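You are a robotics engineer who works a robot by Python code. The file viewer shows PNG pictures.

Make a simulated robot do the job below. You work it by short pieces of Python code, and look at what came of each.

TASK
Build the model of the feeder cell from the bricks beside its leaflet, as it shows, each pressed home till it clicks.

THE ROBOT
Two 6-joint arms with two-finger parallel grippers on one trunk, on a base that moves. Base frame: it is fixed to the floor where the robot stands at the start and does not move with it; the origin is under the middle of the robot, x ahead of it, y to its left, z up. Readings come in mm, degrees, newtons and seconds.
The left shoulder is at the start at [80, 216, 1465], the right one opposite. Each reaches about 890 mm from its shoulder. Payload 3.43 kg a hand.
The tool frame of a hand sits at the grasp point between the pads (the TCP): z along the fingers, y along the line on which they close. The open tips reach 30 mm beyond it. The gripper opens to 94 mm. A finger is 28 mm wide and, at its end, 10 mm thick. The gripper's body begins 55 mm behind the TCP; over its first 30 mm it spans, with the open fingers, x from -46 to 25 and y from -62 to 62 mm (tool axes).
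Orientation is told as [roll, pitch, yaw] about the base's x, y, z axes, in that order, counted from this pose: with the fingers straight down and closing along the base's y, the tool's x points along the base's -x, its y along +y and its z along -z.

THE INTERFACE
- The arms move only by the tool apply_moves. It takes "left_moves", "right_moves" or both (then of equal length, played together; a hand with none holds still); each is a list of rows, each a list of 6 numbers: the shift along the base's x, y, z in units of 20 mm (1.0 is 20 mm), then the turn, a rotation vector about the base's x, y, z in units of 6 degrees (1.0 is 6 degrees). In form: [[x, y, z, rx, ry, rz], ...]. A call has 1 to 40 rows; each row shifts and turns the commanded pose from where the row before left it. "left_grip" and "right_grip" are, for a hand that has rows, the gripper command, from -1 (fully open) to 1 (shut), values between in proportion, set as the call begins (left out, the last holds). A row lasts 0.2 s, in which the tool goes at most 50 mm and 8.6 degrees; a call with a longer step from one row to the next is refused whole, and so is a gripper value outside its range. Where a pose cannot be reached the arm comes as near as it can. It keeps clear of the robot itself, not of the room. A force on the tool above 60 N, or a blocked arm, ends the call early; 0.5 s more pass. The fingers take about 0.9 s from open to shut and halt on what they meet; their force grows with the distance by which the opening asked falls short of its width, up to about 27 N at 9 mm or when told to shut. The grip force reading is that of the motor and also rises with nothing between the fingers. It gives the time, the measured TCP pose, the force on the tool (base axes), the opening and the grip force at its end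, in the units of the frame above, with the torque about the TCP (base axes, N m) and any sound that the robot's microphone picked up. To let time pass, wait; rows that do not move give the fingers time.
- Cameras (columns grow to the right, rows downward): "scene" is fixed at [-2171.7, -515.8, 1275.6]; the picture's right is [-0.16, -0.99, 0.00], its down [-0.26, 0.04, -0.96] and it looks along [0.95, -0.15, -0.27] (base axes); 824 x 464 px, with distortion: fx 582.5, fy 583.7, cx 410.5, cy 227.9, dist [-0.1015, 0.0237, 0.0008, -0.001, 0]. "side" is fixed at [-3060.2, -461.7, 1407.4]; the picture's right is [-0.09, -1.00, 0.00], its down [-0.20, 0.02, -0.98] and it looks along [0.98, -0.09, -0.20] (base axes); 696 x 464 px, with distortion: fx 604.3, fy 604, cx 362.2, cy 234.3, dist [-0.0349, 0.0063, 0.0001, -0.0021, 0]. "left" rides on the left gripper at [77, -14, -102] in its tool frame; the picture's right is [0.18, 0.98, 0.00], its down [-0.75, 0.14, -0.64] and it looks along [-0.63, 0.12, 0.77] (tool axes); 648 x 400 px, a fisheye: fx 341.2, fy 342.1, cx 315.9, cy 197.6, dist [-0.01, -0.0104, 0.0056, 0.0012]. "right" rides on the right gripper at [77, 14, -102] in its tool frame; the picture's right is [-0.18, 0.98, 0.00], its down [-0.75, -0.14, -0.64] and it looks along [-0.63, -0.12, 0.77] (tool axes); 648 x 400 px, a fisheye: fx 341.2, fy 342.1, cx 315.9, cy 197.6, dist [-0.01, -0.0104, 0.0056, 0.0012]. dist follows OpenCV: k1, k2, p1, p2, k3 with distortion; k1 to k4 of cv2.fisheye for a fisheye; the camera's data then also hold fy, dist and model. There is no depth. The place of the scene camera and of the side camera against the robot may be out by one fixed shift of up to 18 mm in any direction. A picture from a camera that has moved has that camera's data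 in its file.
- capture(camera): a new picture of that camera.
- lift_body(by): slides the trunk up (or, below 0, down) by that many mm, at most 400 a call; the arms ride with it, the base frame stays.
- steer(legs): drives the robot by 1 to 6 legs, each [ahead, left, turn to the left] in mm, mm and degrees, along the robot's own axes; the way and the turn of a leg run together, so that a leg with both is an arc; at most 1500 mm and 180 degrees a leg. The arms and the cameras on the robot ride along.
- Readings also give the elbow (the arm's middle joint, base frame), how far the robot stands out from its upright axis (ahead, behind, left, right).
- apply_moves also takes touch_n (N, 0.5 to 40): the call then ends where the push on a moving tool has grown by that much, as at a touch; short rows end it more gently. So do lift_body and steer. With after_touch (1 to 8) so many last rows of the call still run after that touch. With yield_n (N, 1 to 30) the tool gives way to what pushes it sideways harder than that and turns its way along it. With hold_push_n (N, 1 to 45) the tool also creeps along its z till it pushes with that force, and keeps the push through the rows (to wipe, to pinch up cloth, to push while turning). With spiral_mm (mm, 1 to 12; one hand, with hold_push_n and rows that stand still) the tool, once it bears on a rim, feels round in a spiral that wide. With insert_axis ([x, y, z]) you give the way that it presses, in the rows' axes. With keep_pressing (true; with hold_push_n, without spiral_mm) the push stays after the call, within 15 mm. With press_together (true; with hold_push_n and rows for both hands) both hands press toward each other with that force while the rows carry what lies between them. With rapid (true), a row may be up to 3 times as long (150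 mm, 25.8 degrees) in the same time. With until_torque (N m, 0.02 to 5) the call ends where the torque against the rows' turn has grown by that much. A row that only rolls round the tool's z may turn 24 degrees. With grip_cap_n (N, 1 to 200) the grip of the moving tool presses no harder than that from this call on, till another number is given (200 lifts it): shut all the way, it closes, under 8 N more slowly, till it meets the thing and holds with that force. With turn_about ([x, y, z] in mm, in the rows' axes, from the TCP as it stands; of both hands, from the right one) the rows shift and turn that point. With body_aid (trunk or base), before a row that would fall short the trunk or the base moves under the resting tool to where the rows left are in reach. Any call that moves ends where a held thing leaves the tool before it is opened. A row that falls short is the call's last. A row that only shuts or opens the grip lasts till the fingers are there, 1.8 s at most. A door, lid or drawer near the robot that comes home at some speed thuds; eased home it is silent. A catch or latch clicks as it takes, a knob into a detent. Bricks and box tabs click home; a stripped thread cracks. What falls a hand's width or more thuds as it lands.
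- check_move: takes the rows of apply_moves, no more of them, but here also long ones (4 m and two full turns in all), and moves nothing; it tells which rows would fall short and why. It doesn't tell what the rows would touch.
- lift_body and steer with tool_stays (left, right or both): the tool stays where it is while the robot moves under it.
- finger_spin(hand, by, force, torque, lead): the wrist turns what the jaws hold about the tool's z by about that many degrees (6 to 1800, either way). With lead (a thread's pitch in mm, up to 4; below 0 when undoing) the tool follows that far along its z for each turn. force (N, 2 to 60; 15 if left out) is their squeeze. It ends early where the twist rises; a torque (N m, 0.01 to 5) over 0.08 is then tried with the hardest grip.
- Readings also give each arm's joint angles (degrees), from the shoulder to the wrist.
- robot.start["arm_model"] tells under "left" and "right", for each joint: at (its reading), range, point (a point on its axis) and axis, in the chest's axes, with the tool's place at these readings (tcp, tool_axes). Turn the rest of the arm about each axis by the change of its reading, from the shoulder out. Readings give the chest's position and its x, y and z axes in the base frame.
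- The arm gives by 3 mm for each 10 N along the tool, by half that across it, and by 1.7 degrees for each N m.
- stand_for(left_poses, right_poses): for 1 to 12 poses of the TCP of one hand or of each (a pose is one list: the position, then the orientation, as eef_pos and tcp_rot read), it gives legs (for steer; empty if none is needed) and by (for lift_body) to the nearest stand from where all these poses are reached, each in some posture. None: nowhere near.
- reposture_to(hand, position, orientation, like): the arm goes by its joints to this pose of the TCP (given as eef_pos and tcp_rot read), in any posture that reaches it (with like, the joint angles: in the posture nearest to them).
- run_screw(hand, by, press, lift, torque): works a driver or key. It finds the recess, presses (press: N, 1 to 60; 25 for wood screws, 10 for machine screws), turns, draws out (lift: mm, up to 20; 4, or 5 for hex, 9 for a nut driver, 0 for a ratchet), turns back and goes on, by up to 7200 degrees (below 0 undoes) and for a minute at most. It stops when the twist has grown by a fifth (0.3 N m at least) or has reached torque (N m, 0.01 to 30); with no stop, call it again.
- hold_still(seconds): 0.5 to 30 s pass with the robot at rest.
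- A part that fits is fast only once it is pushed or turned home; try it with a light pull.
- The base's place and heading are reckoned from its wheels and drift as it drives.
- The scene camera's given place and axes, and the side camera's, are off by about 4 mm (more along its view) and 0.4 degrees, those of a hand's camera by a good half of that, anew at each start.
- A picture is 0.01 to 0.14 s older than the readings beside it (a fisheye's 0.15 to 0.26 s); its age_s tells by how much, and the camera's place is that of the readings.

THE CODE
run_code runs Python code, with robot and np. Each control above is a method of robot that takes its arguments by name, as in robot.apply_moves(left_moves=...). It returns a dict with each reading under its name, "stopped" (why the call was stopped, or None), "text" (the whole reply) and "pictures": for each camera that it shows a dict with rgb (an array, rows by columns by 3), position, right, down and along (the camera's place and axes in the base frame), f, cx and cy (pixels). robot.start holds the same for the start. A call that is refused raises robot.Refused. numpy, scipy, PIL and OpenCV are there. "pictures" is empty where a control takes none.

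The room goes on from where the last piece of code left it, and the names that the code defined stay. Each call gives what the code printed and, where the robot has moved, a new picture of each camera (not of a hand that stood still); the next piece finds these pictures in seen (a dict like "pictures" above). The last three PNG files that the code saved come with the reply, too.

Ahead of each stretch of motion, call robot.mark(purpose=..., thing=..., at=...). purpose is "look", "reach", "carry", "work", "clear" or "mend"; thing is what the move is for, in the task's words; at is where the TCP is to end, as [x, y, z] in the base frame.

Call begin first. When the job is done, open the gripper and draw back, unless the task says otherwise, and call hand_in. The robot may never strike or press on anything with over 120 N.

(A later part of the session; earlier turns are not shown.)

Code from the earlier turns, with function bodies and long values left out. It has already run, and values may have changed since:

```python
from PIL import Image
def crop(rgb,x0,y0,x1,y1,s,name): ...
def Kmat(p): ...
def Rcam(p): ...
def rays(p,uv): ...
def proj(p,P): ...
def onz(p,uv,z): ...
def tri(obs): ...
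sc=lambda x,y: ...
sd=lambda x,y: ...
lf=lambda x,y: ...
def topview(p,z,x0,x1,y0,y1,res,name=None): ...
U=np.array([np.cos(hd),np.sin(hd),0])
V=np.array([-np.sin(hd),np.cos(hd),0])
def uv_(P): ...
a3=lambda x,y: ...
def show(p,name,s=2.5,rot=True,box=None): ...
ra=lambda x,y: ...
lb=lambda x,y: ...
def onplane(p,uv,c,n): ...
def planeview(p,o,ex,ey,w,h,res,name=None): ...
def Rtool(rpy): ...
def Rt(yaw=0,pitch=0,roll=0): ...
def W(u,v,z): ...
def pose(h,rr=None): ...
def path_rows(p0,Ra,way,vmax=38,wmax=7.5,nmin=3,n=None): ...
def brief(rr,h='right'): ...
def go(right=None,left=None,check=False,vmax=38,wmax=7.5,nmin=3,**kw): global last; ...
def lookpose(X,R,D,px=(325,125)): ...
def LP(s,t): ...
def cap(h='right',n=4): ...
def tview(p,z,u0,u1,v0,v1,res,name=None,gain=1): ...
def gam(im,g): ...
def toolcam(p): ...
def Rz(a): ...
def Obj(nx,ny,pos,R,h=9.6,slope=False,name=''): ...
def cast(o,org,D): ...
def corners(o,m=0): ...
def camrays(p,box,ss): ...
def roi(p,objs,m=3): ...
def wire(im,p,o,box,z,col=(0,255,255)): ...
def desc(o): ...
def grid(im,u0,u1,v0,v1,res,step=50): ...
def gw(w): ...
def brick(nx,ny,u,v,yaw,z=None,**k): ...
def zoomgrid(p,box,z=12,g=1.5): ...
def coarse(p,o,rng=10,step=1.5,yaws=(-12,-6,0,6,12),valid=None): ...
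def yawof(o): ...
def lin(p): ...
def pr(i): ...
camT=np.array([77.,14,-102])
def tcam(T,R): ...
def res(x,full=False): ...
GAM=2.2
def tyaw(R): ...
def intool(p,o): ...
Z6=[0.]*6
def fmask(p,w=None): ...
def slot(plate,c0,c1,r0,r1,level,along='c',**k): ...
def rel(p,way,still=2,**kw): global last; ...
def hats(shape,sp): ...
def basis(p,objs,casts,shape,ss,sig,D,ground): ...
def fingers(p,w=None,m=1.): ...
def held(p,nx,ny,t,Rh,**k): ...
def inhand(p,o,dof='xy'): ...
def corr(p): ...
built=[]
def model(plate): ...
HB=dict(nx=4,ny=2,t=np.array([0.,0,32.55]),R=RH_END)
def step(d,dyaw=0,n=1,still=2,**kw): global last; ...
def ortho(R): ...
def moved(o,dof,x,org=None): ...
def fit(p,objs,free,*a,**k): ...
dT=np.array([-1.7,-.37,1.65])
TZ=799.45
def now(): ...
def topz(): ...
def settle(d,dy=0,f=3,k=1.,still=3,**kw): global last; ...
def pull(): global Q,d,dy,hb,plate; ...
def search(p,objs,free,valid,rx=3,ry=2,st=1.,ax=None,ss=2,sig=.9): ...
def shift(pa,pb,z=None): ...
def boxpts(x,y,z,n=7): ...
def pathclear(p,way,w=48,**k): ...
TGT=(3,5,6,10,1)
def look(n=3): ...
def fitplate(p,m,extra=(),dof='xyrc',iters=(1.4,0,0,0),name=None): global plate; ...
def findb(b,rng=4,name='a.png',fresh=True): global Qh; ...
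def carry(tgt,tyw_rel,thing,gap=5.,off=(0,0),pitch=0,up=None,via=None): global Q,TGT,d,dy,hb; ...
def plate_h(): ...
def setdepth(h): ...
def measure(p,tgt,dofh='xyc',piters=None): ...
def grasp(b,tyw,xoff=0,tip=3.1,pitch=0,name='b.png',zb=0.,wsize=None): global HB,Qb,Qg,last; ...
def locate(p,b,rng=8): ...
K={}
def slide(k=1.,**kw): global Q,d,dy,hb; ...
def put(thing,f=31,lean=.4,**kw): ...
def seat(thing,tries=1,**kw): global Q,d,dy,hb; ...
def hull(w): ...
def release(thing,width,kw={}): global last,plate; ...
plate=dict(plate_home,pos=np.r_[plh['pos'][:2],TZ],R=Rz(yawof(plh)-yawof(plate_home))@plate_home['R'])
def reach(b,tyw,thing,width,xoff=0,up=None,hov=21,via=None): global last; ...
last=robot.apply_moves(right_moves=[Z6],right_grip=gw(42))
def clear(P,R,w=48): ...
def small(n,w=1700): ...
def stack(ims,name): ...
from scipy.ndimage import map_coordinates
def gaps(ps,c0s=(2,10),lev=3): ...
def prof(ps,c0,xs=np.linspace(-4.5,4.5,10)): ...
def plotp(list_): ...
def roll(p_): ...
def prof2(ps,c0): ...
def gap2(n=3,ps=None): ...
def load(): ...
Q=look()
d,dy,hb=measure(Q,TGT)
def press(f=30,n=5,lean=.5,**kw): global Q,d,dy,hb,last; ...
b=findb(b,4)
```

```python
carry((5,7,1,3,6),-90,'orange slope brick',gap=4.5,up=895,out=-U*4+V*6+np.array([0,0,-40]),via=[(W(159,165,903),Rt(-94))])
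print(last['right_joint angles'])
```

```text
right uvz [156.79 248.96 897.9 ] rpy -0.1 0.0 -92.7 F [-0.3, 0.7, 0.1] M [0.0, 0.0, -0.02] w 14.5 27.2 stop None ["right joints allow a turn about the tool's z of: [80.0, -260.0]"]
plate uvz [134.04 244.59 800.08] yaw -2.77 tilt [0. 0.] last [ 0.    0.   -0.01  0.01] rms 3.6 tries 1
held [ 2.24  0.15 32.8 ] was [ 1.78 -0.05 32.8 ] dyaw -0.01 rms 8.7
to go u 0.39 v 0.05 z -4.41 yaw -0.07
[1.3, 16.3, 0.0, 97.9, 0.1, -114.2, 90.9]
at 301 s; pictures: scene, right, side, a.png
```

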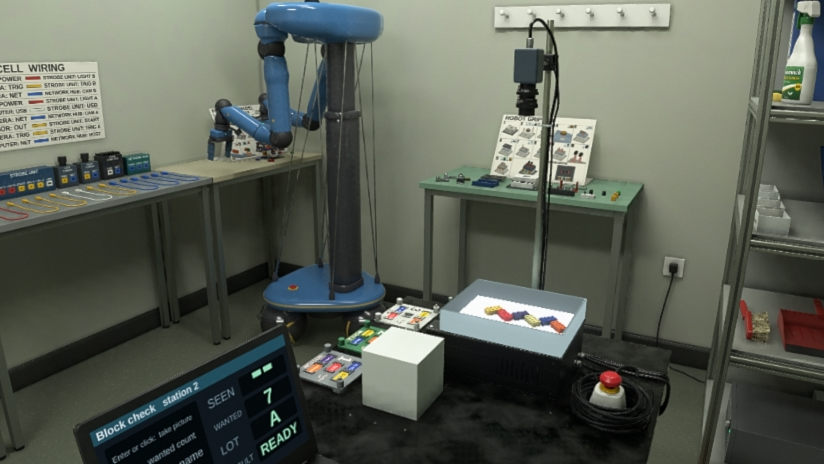

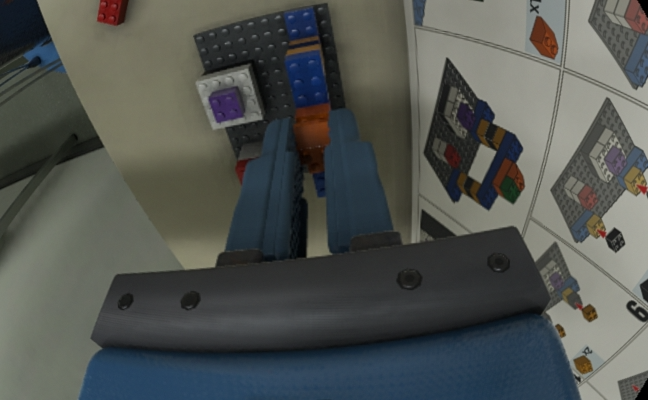

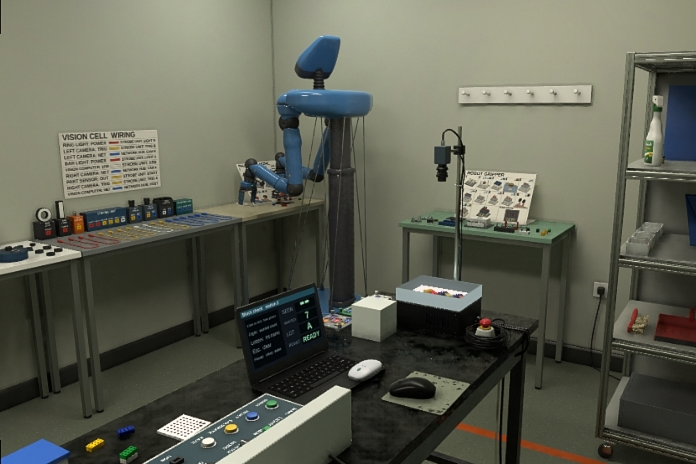

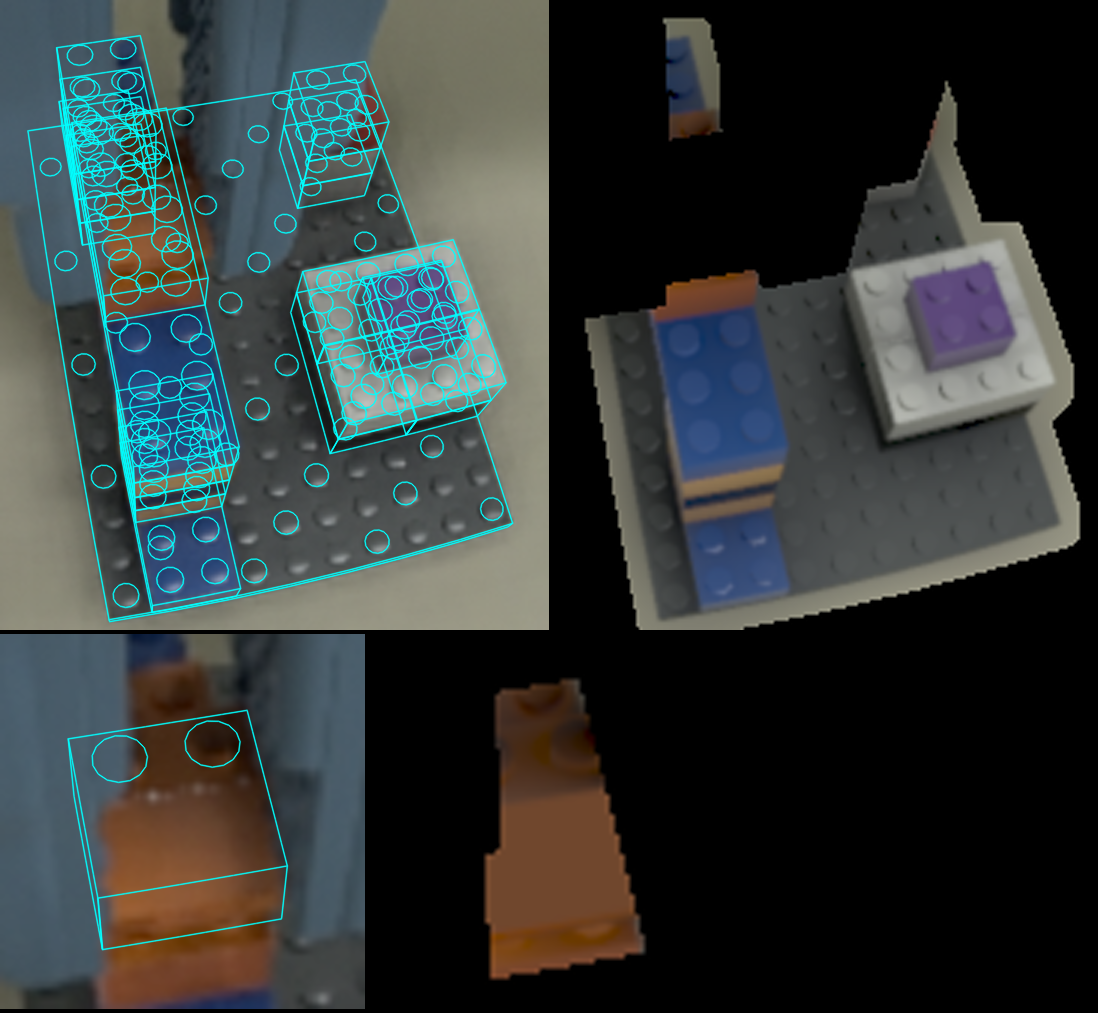

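```python
def hprof(p_,t,z,xs):
    pr_=0; L=lin(p_)
    for y in np.linspace(-4,2,9):
        P=p_['tp']+(np.stack([xs,np.full_like(xs,y),np.full_like(xs,z)],1))@p_['tR'].T; q=proj(p_,P)
        pr_=pr_+np.stack([map_coordinates(L[...,c],[q[:,1],q[:,0]],order=3) for c in range(3)],1)
    return pr_
xs=np.arange(-15,15,.1)
plotp([(xs+37,hprof(p_1,HB['t'],32.8,xs)) for p_1 in (Qb,Qg,Q)])
for nm,tt in (('front bottom',[7.9,0,0]),('lip top',[7.9,0,-1.7]),('ridge',[0,0,-9.6]),('back top',[-7.9,0,-9.6])):
    P=HB['t']+tt; c_=camT+dT; print(nm,(c_+(P-c_)*(32.8-c_[2])/(P[2]-c_[2]))[0]+37)
A=[gam(lin(p_1),1.5*GAM)[100:185,280:345][::-1,::-1] for p_1 in (Qb,Qg,Q)]
Image.fromarray(np.hstack(A)).resize((65*3*8,85*8),Image.BICUBIC).save('b.png')
```

```text
front bottom 46.67664264041454
lip top 45.827957151549626
ridge 33.06377958374095
back top 24.549939033356495
at 301 s; pictures: c.png, b.png
```

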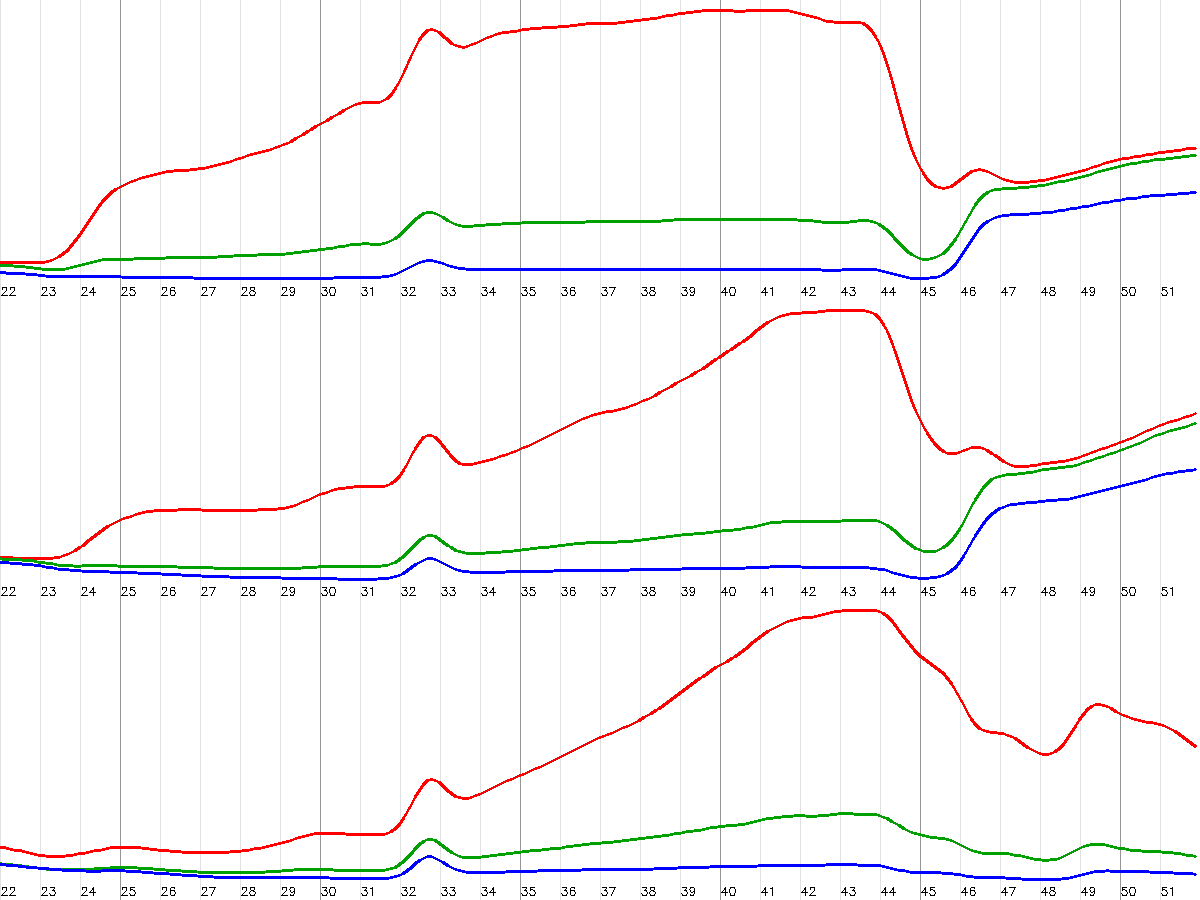

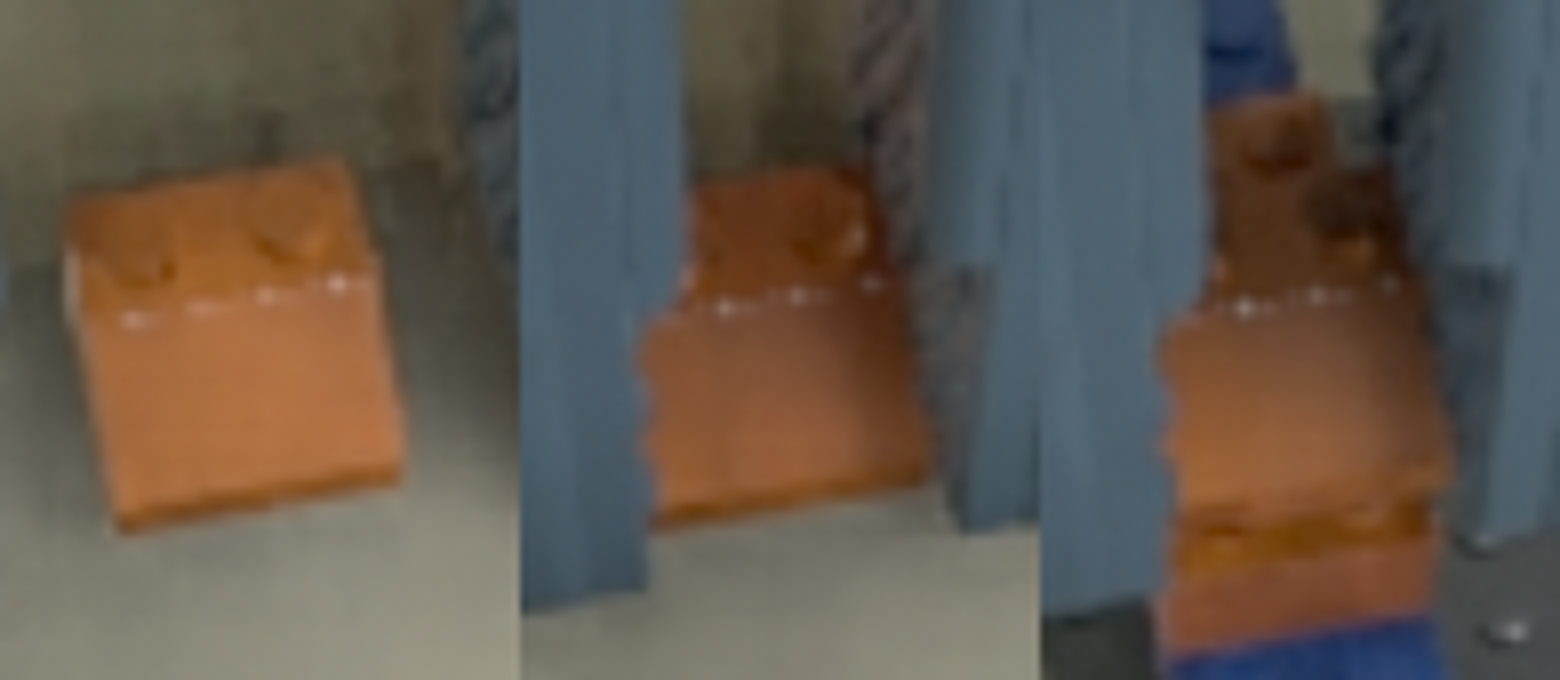

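```python
HB['t']=np.array([1.52,-.05,32.55])
measure0=measure
def measure(p,tgt,**k):
    m=fmask(p); hb=held(p,HB['nx'],HB['ny'],HB['t'],HB['R'],slope=HB.get('slope',False))
    i1=fitplate(p,m,[hb],name=''); pr_=hprof(p,HB['t'],32.8,xs)[:,2]; I=np.abs(xs+37-32.7)<1.8
    print('ridge %.2f (32.7)'%(xs[I][np.argmax(pr_[I])]+37)); stack([i1['img']],'a.png')
    tg=slot(plate,*tgt); d=tg['pos']-hb['pos']; dy=(yawof(tg)-yawof(hb)+45)%90-45
    print('to go u %.2f v %.2f z %.2f yaw %.2f'%(d@U,d@V,d[2],dy)); return d,dy,hb
Q=look(); d,dy,hb=measure(Q,TGT)
ok=seat('orange slope brick'); print(ok)
```

```text
plate uvz [134.13 244.73 800.22] yaw -2.66 tilt [0. 0.] last [ 0.03 -0.05  0.04 -0.02] rms 3.4 tries 1
ridge 32.70 (32.7)
to go u 0.49 v 0.95 z -4.52 yaw 0.03
right uvz [158.85 250.05 895.2 ] rpy -0.2 0.0 -92.1 F [-1.0, -0.3, -0.6] M [0.0, 0.0, -0.02] w 14.5 27.0 stop None ["right joints allow a turn about the tool's z of: [80.0, -260.0]"]
right uvz [158.79 248.99 894.6 ] rpy -0.1 0.0 -92.1 F [0.0, 0.1, 1.6] M [0.01, 0.02, -0.02] w 14.5 27.0 stop None ["right joints allow a turn about the tool's z of: [80.0, -260.0]"]
plate uvz [134.54 243.69 799.34] yaw -2.61 tilt [0. 0.] last [ 0.01 -0.02  0.02 -0.01] rms 3.5 tries 1
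ridge 32.70 (32.7)
to go u -0.23 v 0.48 z -1.79 yaw -0.46
False
at 303 s; pictures: scene, side, a.png
```

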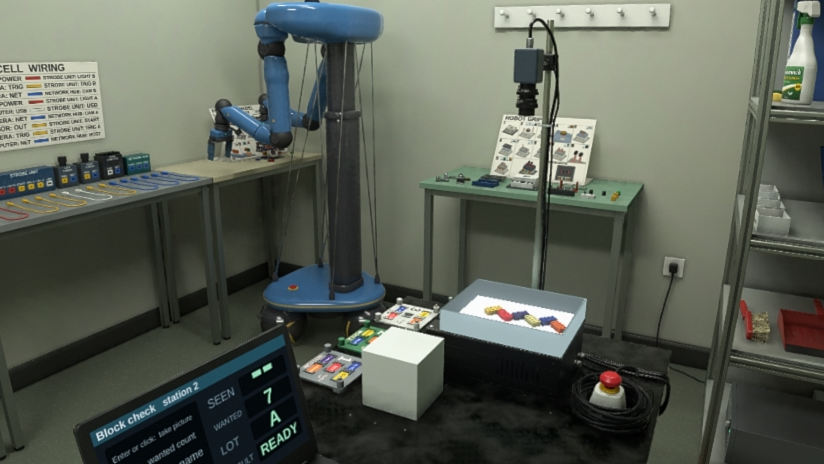

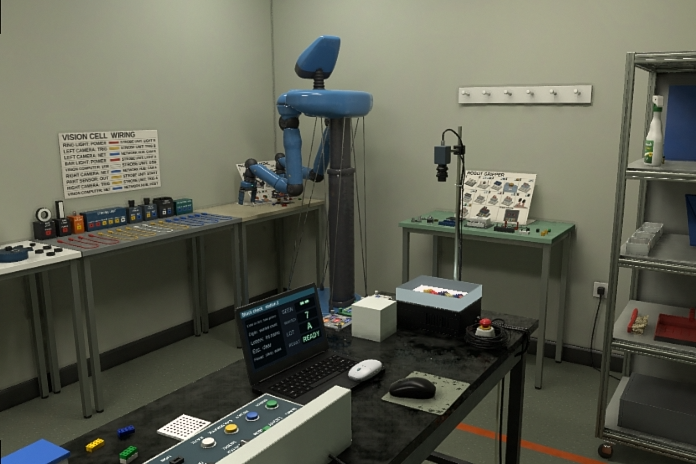

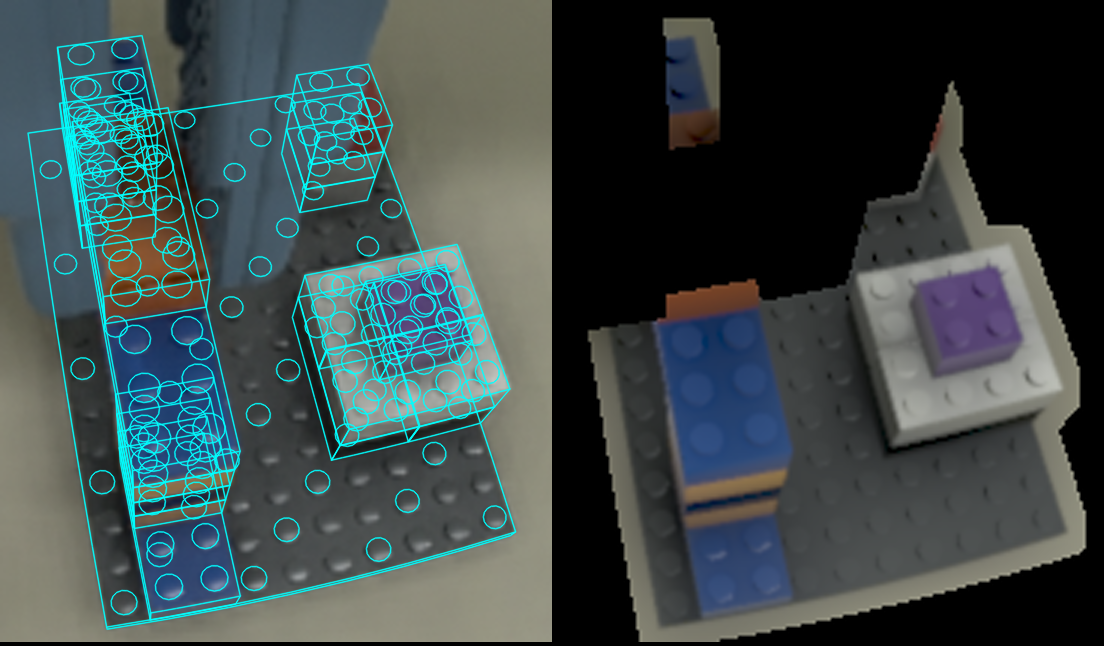

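```python
ok=slide(k=.8); print(ok)
if ok: ok=press(31,6)
```

```text
right uvz [157.61 250.35 895.2 ] rpy -0.1 -0.1 -92.2 F [1.5, -0.6, 5.8] M [-0.01, 0.03, -0.01] w 14.5 26.9 stop None ["right joints allow a turn about the tool's z of: [80.0, -260.0]"]
plate uvz [133.04 244.45 800.03] yaw -2.26 tilt [0. 0.] last [-0.01 -0.01  0.02  0.01] rms 3.4 tries 1
ridge 32.70 (32.7)
to go u -0.22 v -0.05 z -1.67 yaw -0.09
False
at 304 s; pictures: scene, side, a.png
```

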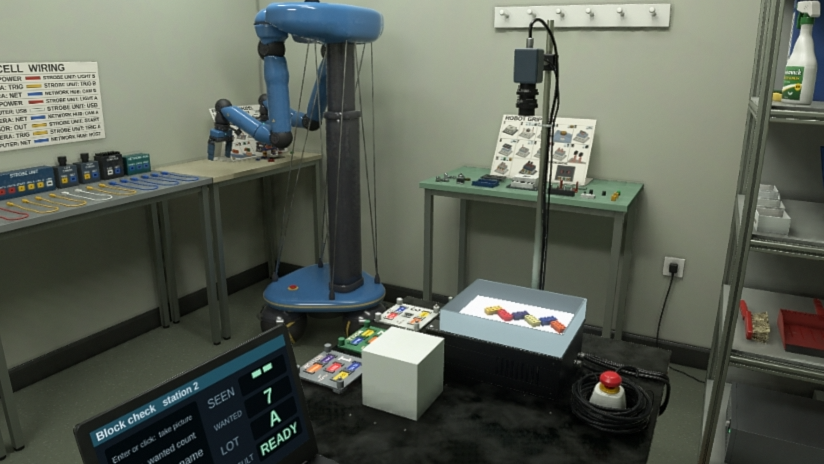

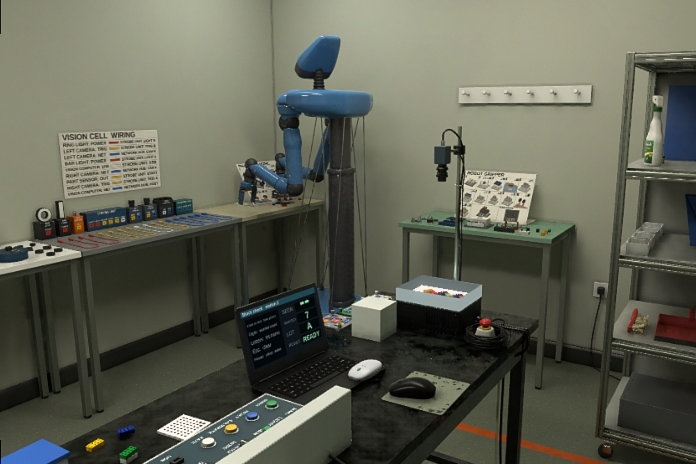

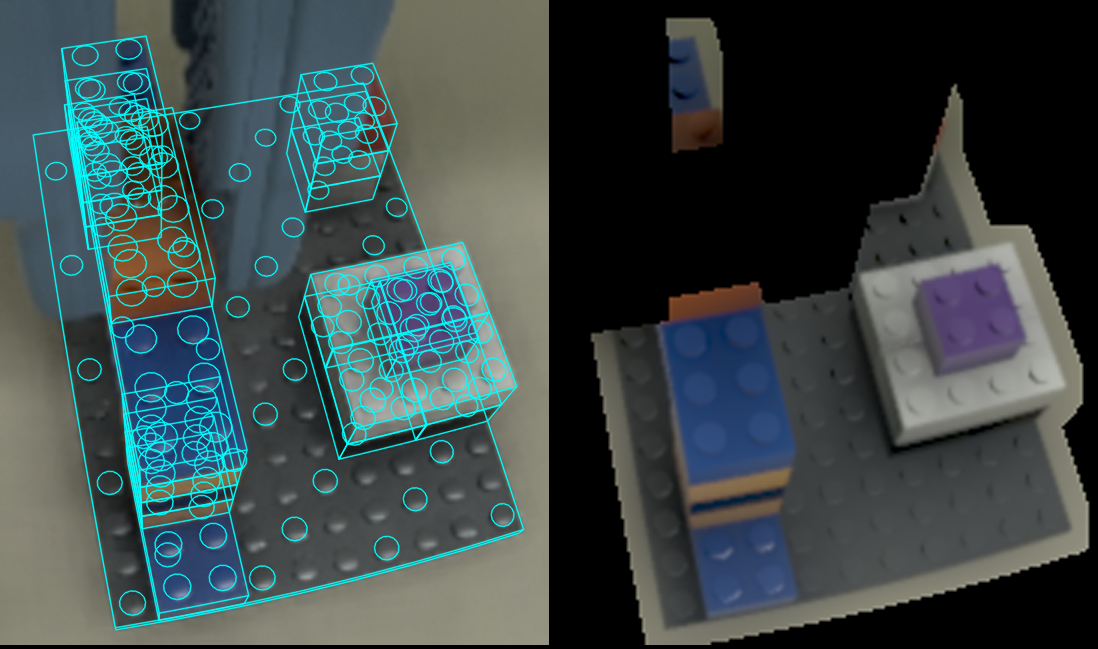

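```python
def topfit(p,tgt,hb,name='a.png'):
    m=fmask(p); ms=model(plate); fr=list(range(len(ms))); ex=[dict(hb,mask=True)]
    o,i=fit(p,ms+ex,fr,'xyrabc',valid=m,iters=(1,0,0,0),ss=2); e=slot(o[0],*tgt)['pos']-hb['pos']
    print('6dof',desc(o[0]),'to go u %.2f v %.2f z %.2f'%(e@U,e@V,e[2]))
    top=[k for k in range(1,len(ms)) if built[k-1][4]>=4]
    o2,i=fit(p,o,top,'xy',valid=m,iters=(0,0,0),ss=3,name='',zoom=6); s_=o2[top[0]]['pos']-o[top[0]]['pos']; e2=e+s_
    print('top only: to go u %.2f v %.2f z %.2f'%(e2@U,e2@V,e2[2]),'rms %.1f'%i['rms']); stack([i['img']],name); return e,e2
topfit(Q,TGT,hb); topfit(look(),TGT,hb)
im=gam(np.mean([lin(look()) for _ in range(3)],0),1.5*GAM)[70:180,265:355][::-1,::-1]
Image.fromarray(np.ascontiguousarray(im)).resize((900,1100),Image.BICUBIC).save('b.png')
```

```text
6dof uvz [133.1  244.58 800.05] yaw -2.24 tilt [-0.09 -0.24] to go u -0.26 v -0.17 z -1.58
top only: to go u -0.13 v -0.06 z -1.58 rms 3.2
6dof uvz [133.11 244.59 800.07] yaw -2.23 tilt [-0.1  -0.24] to go u -0.26 v -0.16 z -1.56
top only: to go u -0.12 v -0.05 z -1.56 rms 3.4
at 304 s; pictures: a.png, b.png
```

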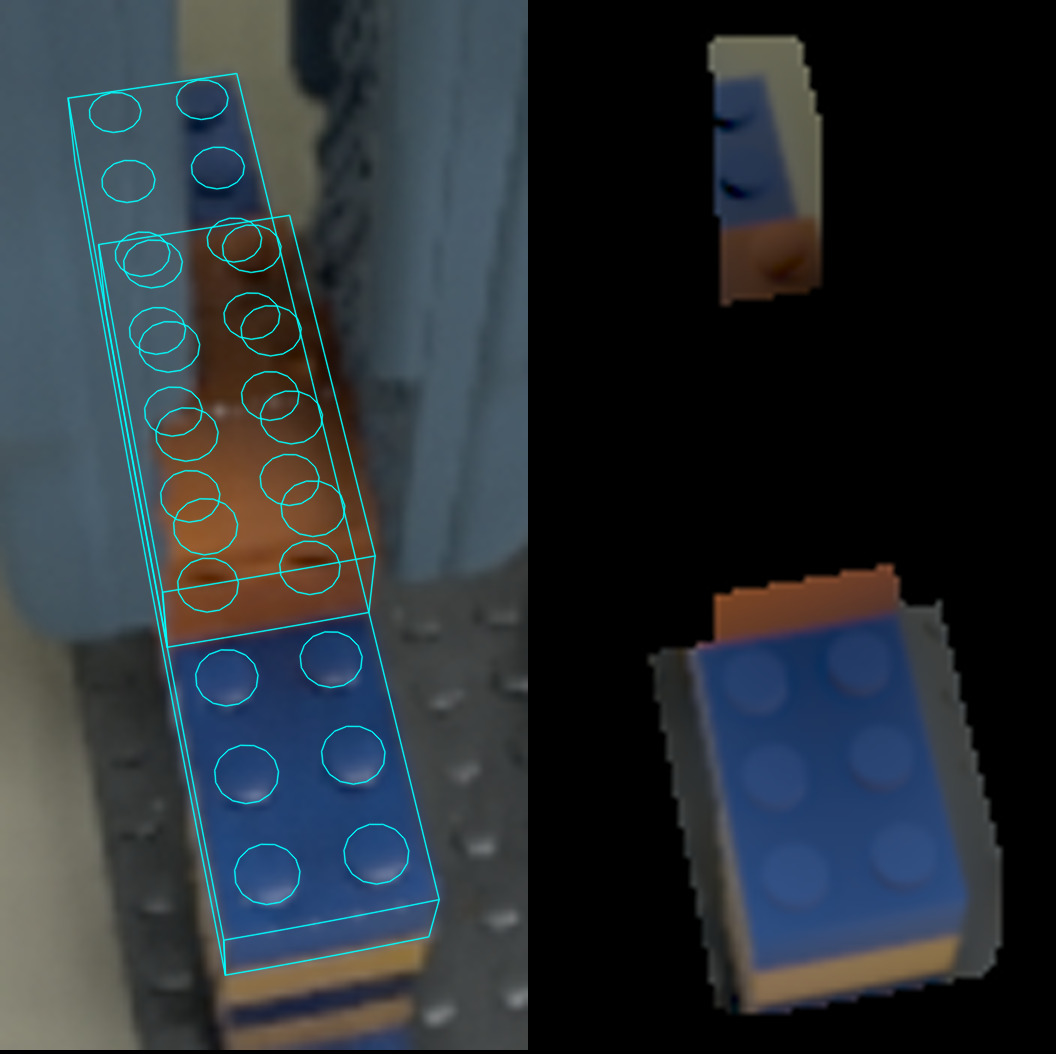

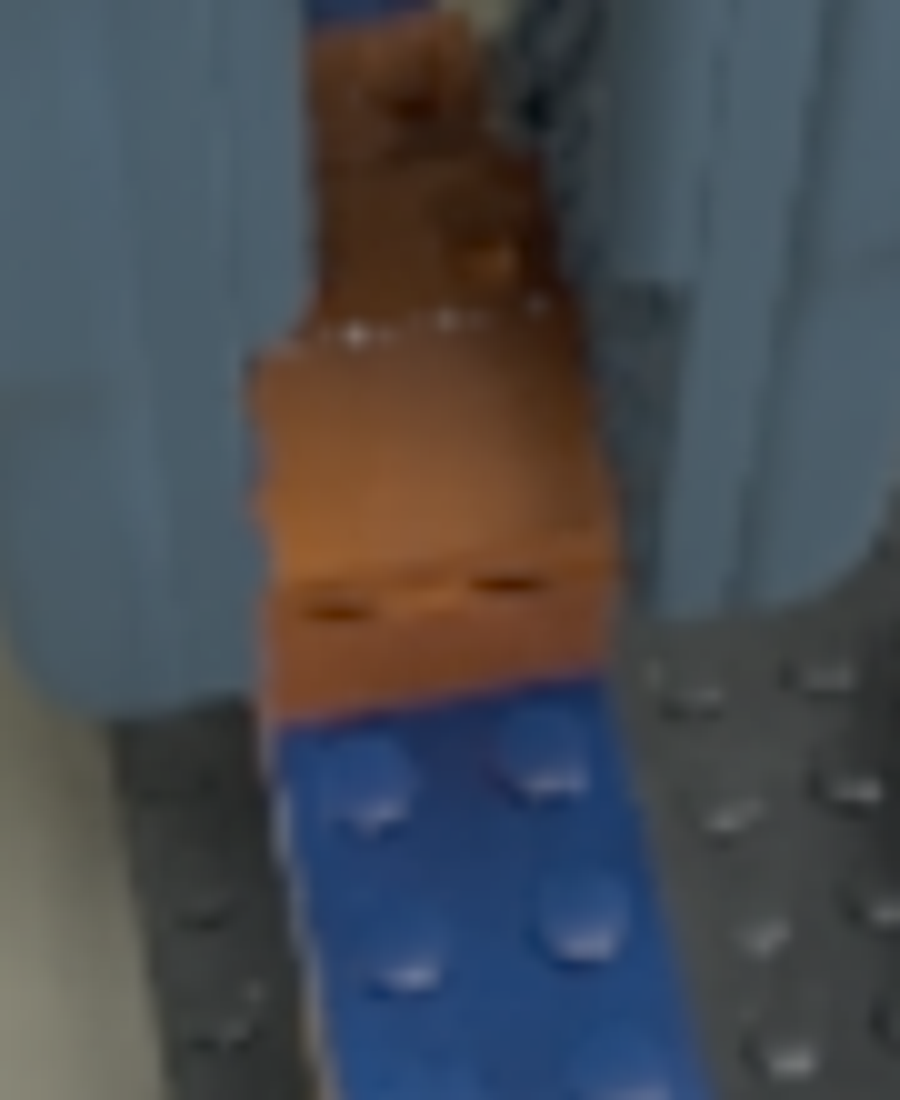

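```python
ok=press(31,6); topfit(Q,TGT,hb)
```

```text
right uvz [159.04 250.95 892.9 ] rpy 0.0 -0.4 -92.2 F [-0.3, -4.9, 33.5] M [-0.22, 0.09, 0.06] w 14.8 26.9 stop None ["right joints allow a turn about the tool's z of: [80.0, -260.0]", 'heard: click']
right uvz [158.88 251.33 893.  ] rpy 0.1 -0.1 -92.3 F [-0.7, -0.3, 2.0] M [-0.08, -0.04, -0.01] w 14.6 26.7 stop None ["right joints allow a turn about the tool's z of: [80.0, -260.0]"]
plate uvz [133.9  245.47 799.41] yaw -2.34 tilt [0. 0.] last [-0.    0.02 -0.01  0.03] rms 3.3 tries 1
ridge 32.60 (32.7)
to go u -0.31 v 0.12 z -0.08 yaw -0.19
CLICK
6dof uvz [133.94 245.59 799.36] yaw -2.32 tilt [-0.03 -0.25] to go u -0.31 v -0.00 z -0.08
top only: to go u -0.19 v 0.07 z -0.08 rms 3.1
at 306 s; pictures: scene, side, a.png
```

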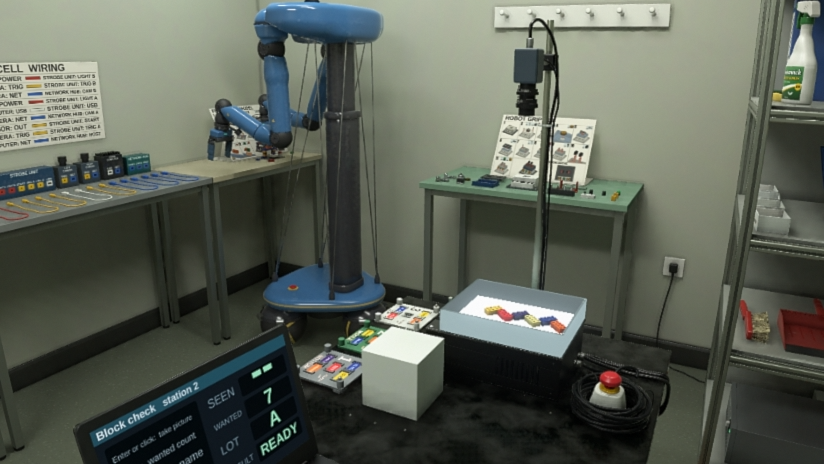

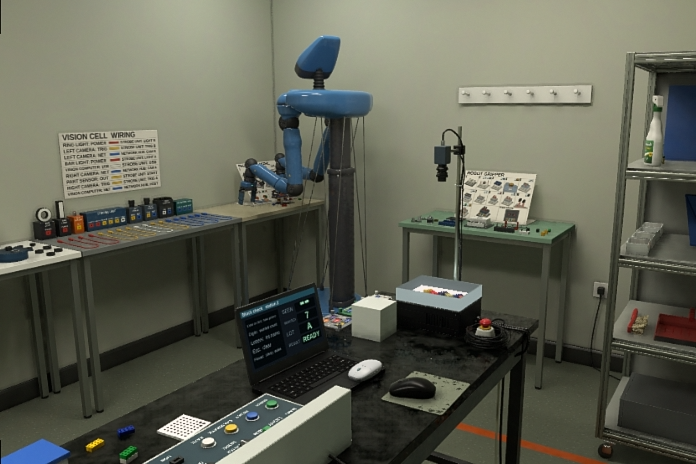

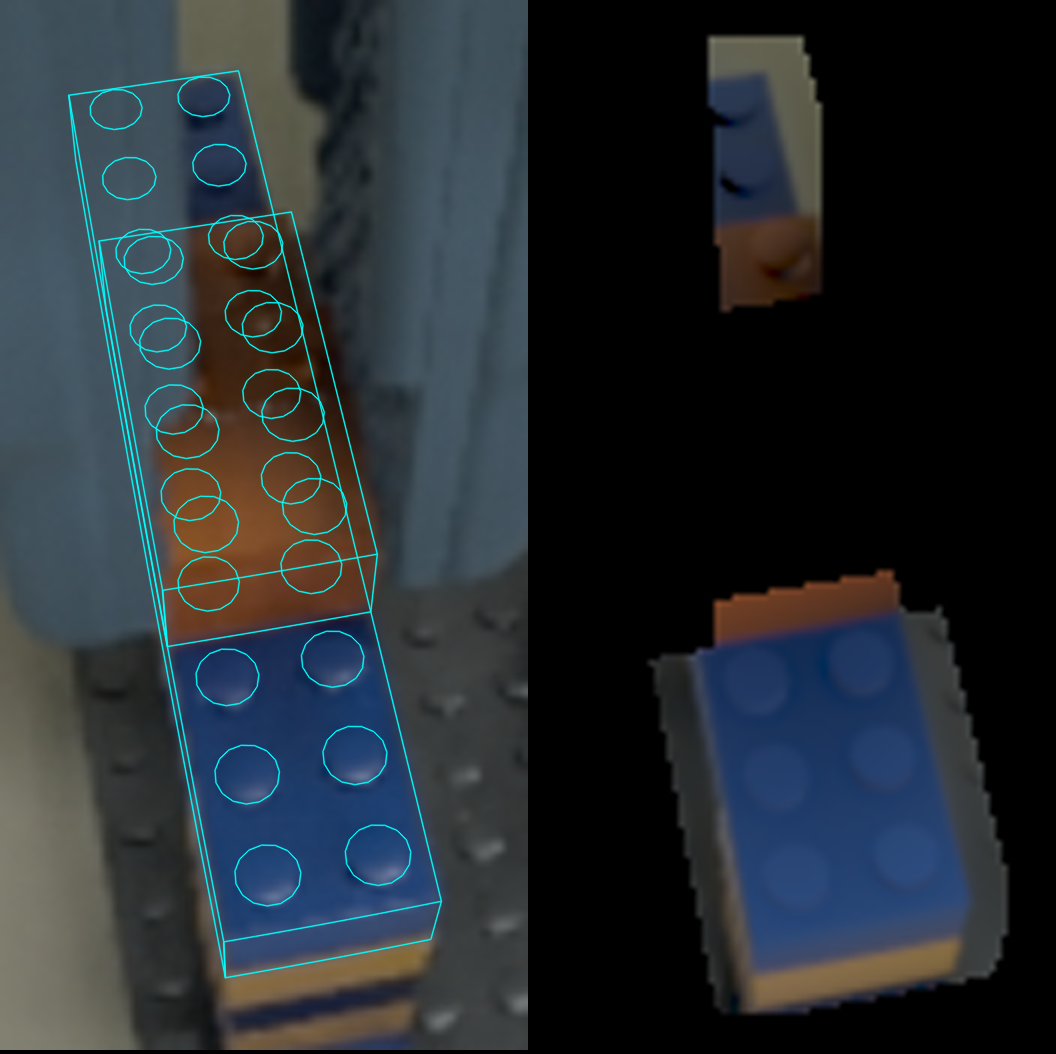

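```python
measure=measure0
release('orange slope brick',31,kw={'slope':True})
b=K['green']
reach(b,yawof(b)-90,'green 2x2 brick',31,xoff=7.4,up=895,via=[(W(153,170,903),Rt(-94))])
b=findb(b,4)
```

```text
right uvz [157.18 250.9  893.  ] rpy 0.0 -0.1 -92.3 F [-0.5, -0.7, -0.2] M [0.0, -0.01, -0.03] w 30.6 0.0 stop None ["right joints allow a turn about the tool's z of: [80.0, -260.0]"]
right uvz [145.64  57.34 854.  ] rpy -0.3 0.4 -95.3 F [0.8, -1.0, 0.2] M [-0.05, 0.0, -0.01] w 30.6 0.0 stop None ["right joints allow a turn about the tool's z of: [100.0, -240.0]"]
brick uvz [146.13  66.46 799.45] yaw -6.71 tilt [0. 0.] | free depth uvz [145.95  66.05 798.42] yaw -6.66 tilt [0. 0.] rms 2.2 tp [145.9   57.46 853.62]
at 309 s; pictures: scene, right, side, a.png
```

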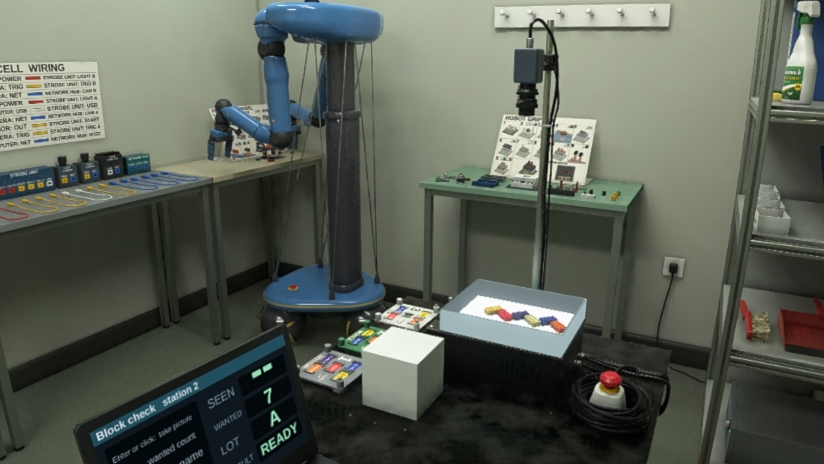

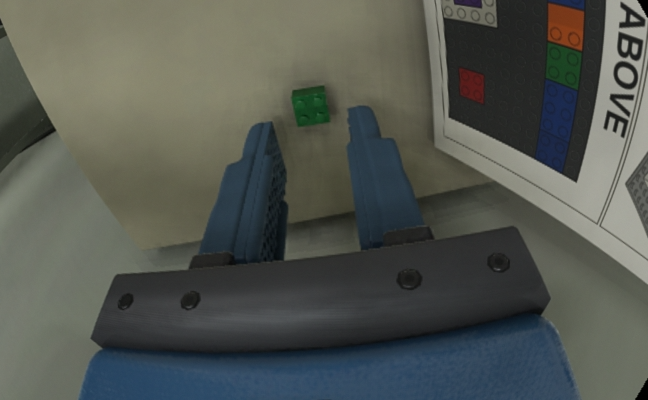

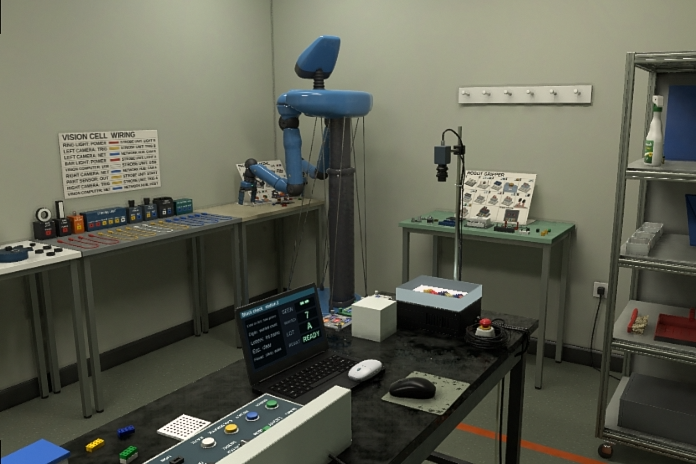

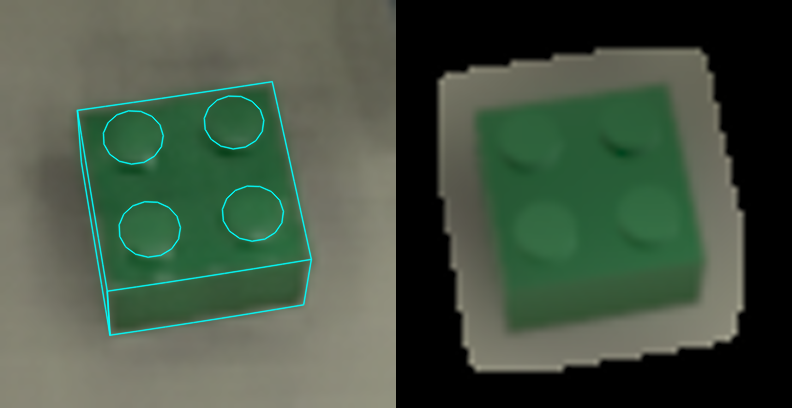

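```python
grasp(b,yawof(b)-90,xoff=7.6,tip=2.9,zb=-.5)
im=gam(np.mean([lin(look()) for _ in range(2)],0),1.5*GAM)[85:175,255:365][::-1,::-1]
Image.fromarray(np.ascontiguousarray(im)).resize((1100,900),Image.BICUBIC).save('c.png')
```

```text
right uvz [146.5   60.15 832.2 ] rpy 0.0 -0.1 -97.0 F [-0.4, 0.1, -0.7] M [-0.03, -0.01, 0.03] w 30.6 0.1 stop None ["right joints allow a turn about the tool's z of: [100.0, -240.0]"]
before closing [ 5.62 -0.9  34.77] dyaw -0.17 rms 2.4
right uvz [146.64  60.13 832.  ] rpy 0.0 -0.1 -97.0 F [0.8, 0.4, -0.3] M [-0.01, -0.01, 0.01] w 14.9 27.1 stop None ["right joints allow a turn about the tool's z of: [100.0, -240.0]"]
heights [32.95 32.76] by size 34.78 dz 0.00 expected [ 6.5   0.   33.05] in hand [ 5.89 -0.56 33.05] dyaw -0.63 sd [0.04 0.04 0.24] rms 1.9
at 311 s; pictures: scene, right, side, b.png, c.png
```

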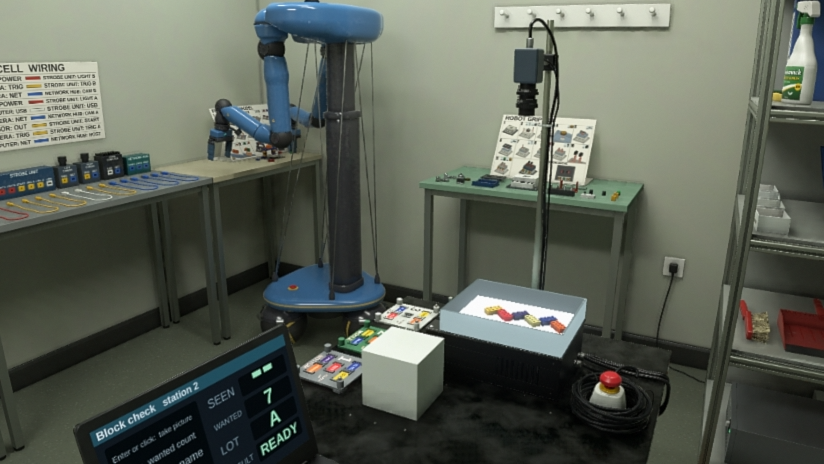

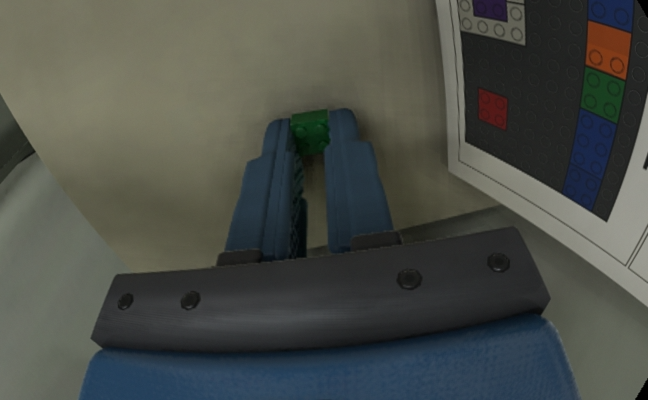

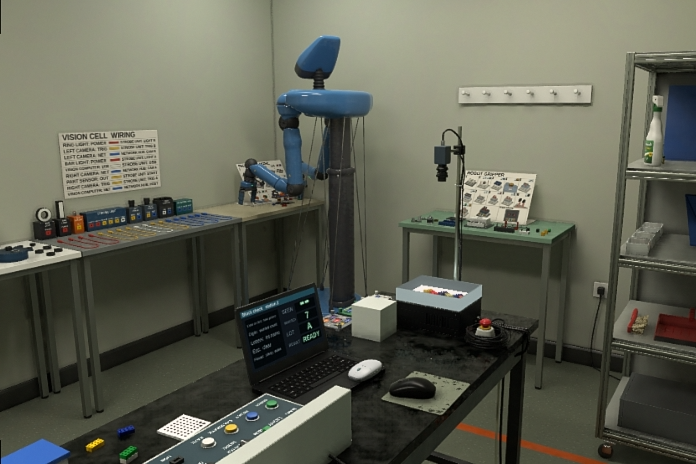

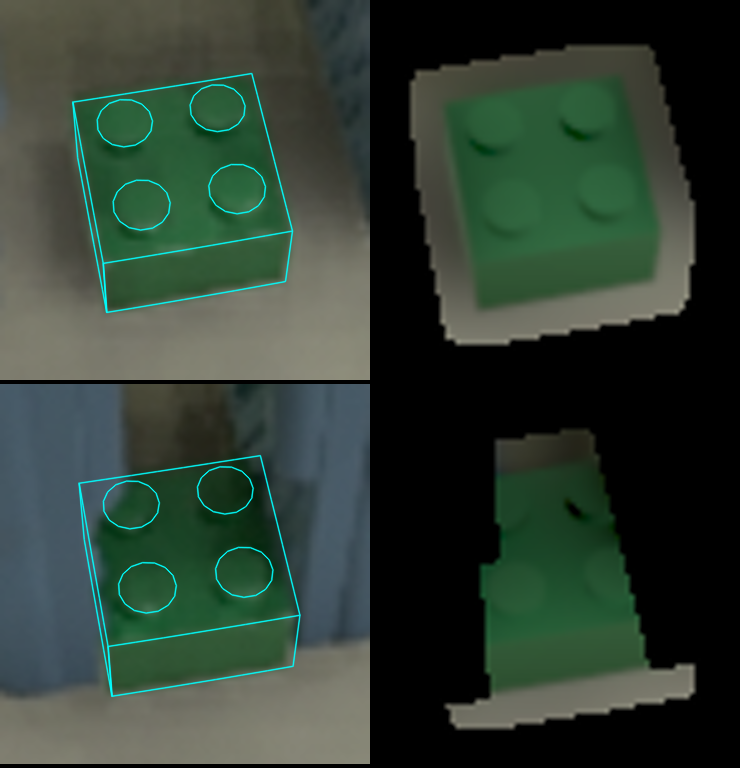

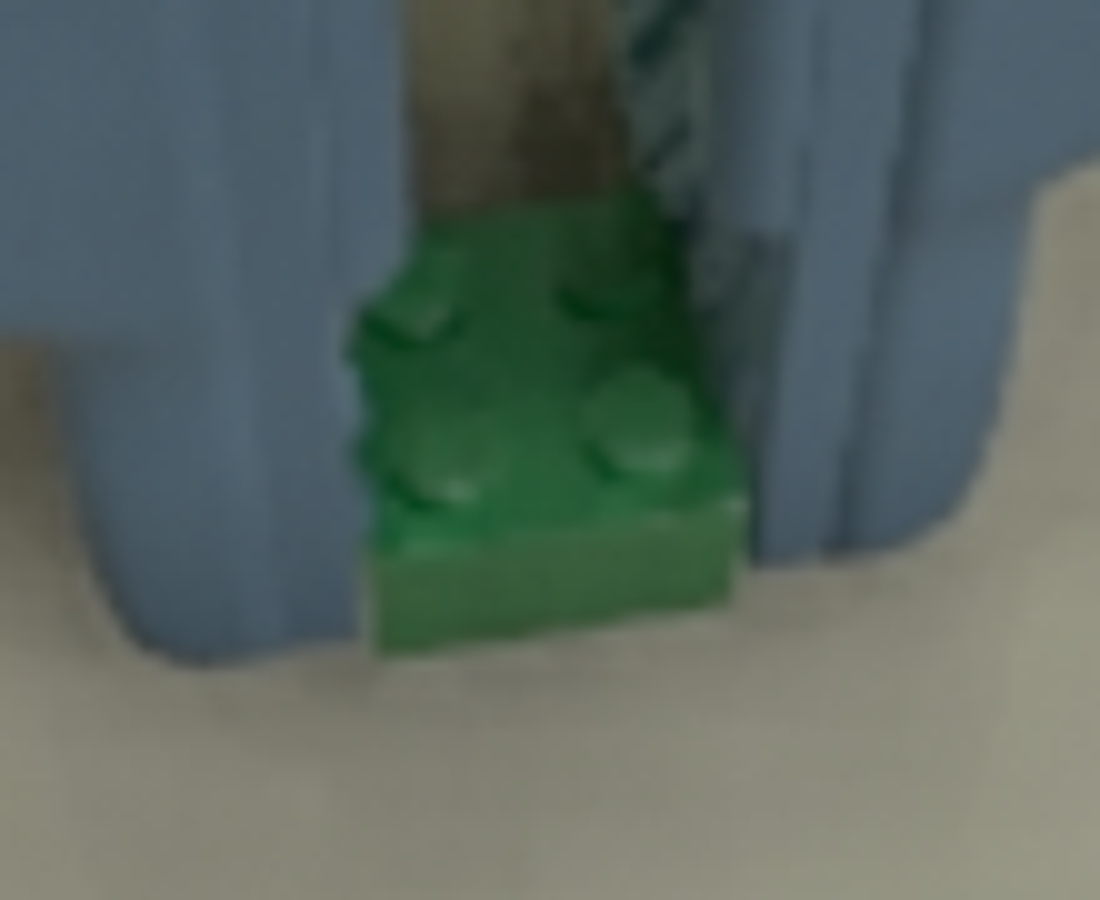

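```python
xt=Qg['tR'][:,0]*[1,1,0]
robot.mark(purpose='mend',thing='green 2x2 brick',at=(Qg['tp']-xt*1.7).round().tolist())
last=robot.apply_moves(right_moves=[Z6,list(map(float,np.r_[-xt*1.7/20,0,0,0]))],right_grip=gw(21)); brief(last)
last=robot.apply_moves(right_moves=[Z6,Z6],right_grip=1.); brief(last)
Qg0=Qg; Qg=look(); m=fmask(Qg); print('shift',shift(Qg0,Qg), 'height',Qg['tp'][2]-TZ)
t0=HB['t']+[1.5,0,0]; t0[1]=0
o=search(Qg,[held(Qg,2,2,t0,HB['R'])],[0],m,1.4,0,.7)
o,i=fit(Qg,o,[0],'xyc',valid=m,iters=(1,0,0),name='',zoom=7,prior=[1,1,.5]); t=intool(Qg,o[0])[0]; print(t,i['rms'],i['tot']); stack([i['img']],'b.png')
```

```text
right uvz [145.41  58.29 832.  ] rpy 0.0 -0.1 -97.0 F [0.6, -0.4, 0.5] M [0.0, 0.0, -0.02] w 20.7 0.0 stop None ["right joints allow a turn about the tool's z of: [100.0, -240.0]"]
right uvz [145.61  58.2  834.  ] rpy 0.0 -0.1 -97.0 F [-0.6, -0.4, -0.3] M [-0.03, 0.02, 0.01] w 14.5 27.2 stop None ["right joints allow a turn about the tool's z of: [100.0, -240.0]"]
shift None height 34.462055780892456
[ 8.41 -0.18 33.06] 2.0848879282403243 [-0.36  0.09  0.36]
at 313 s; pictures: scene, side, b.png
```

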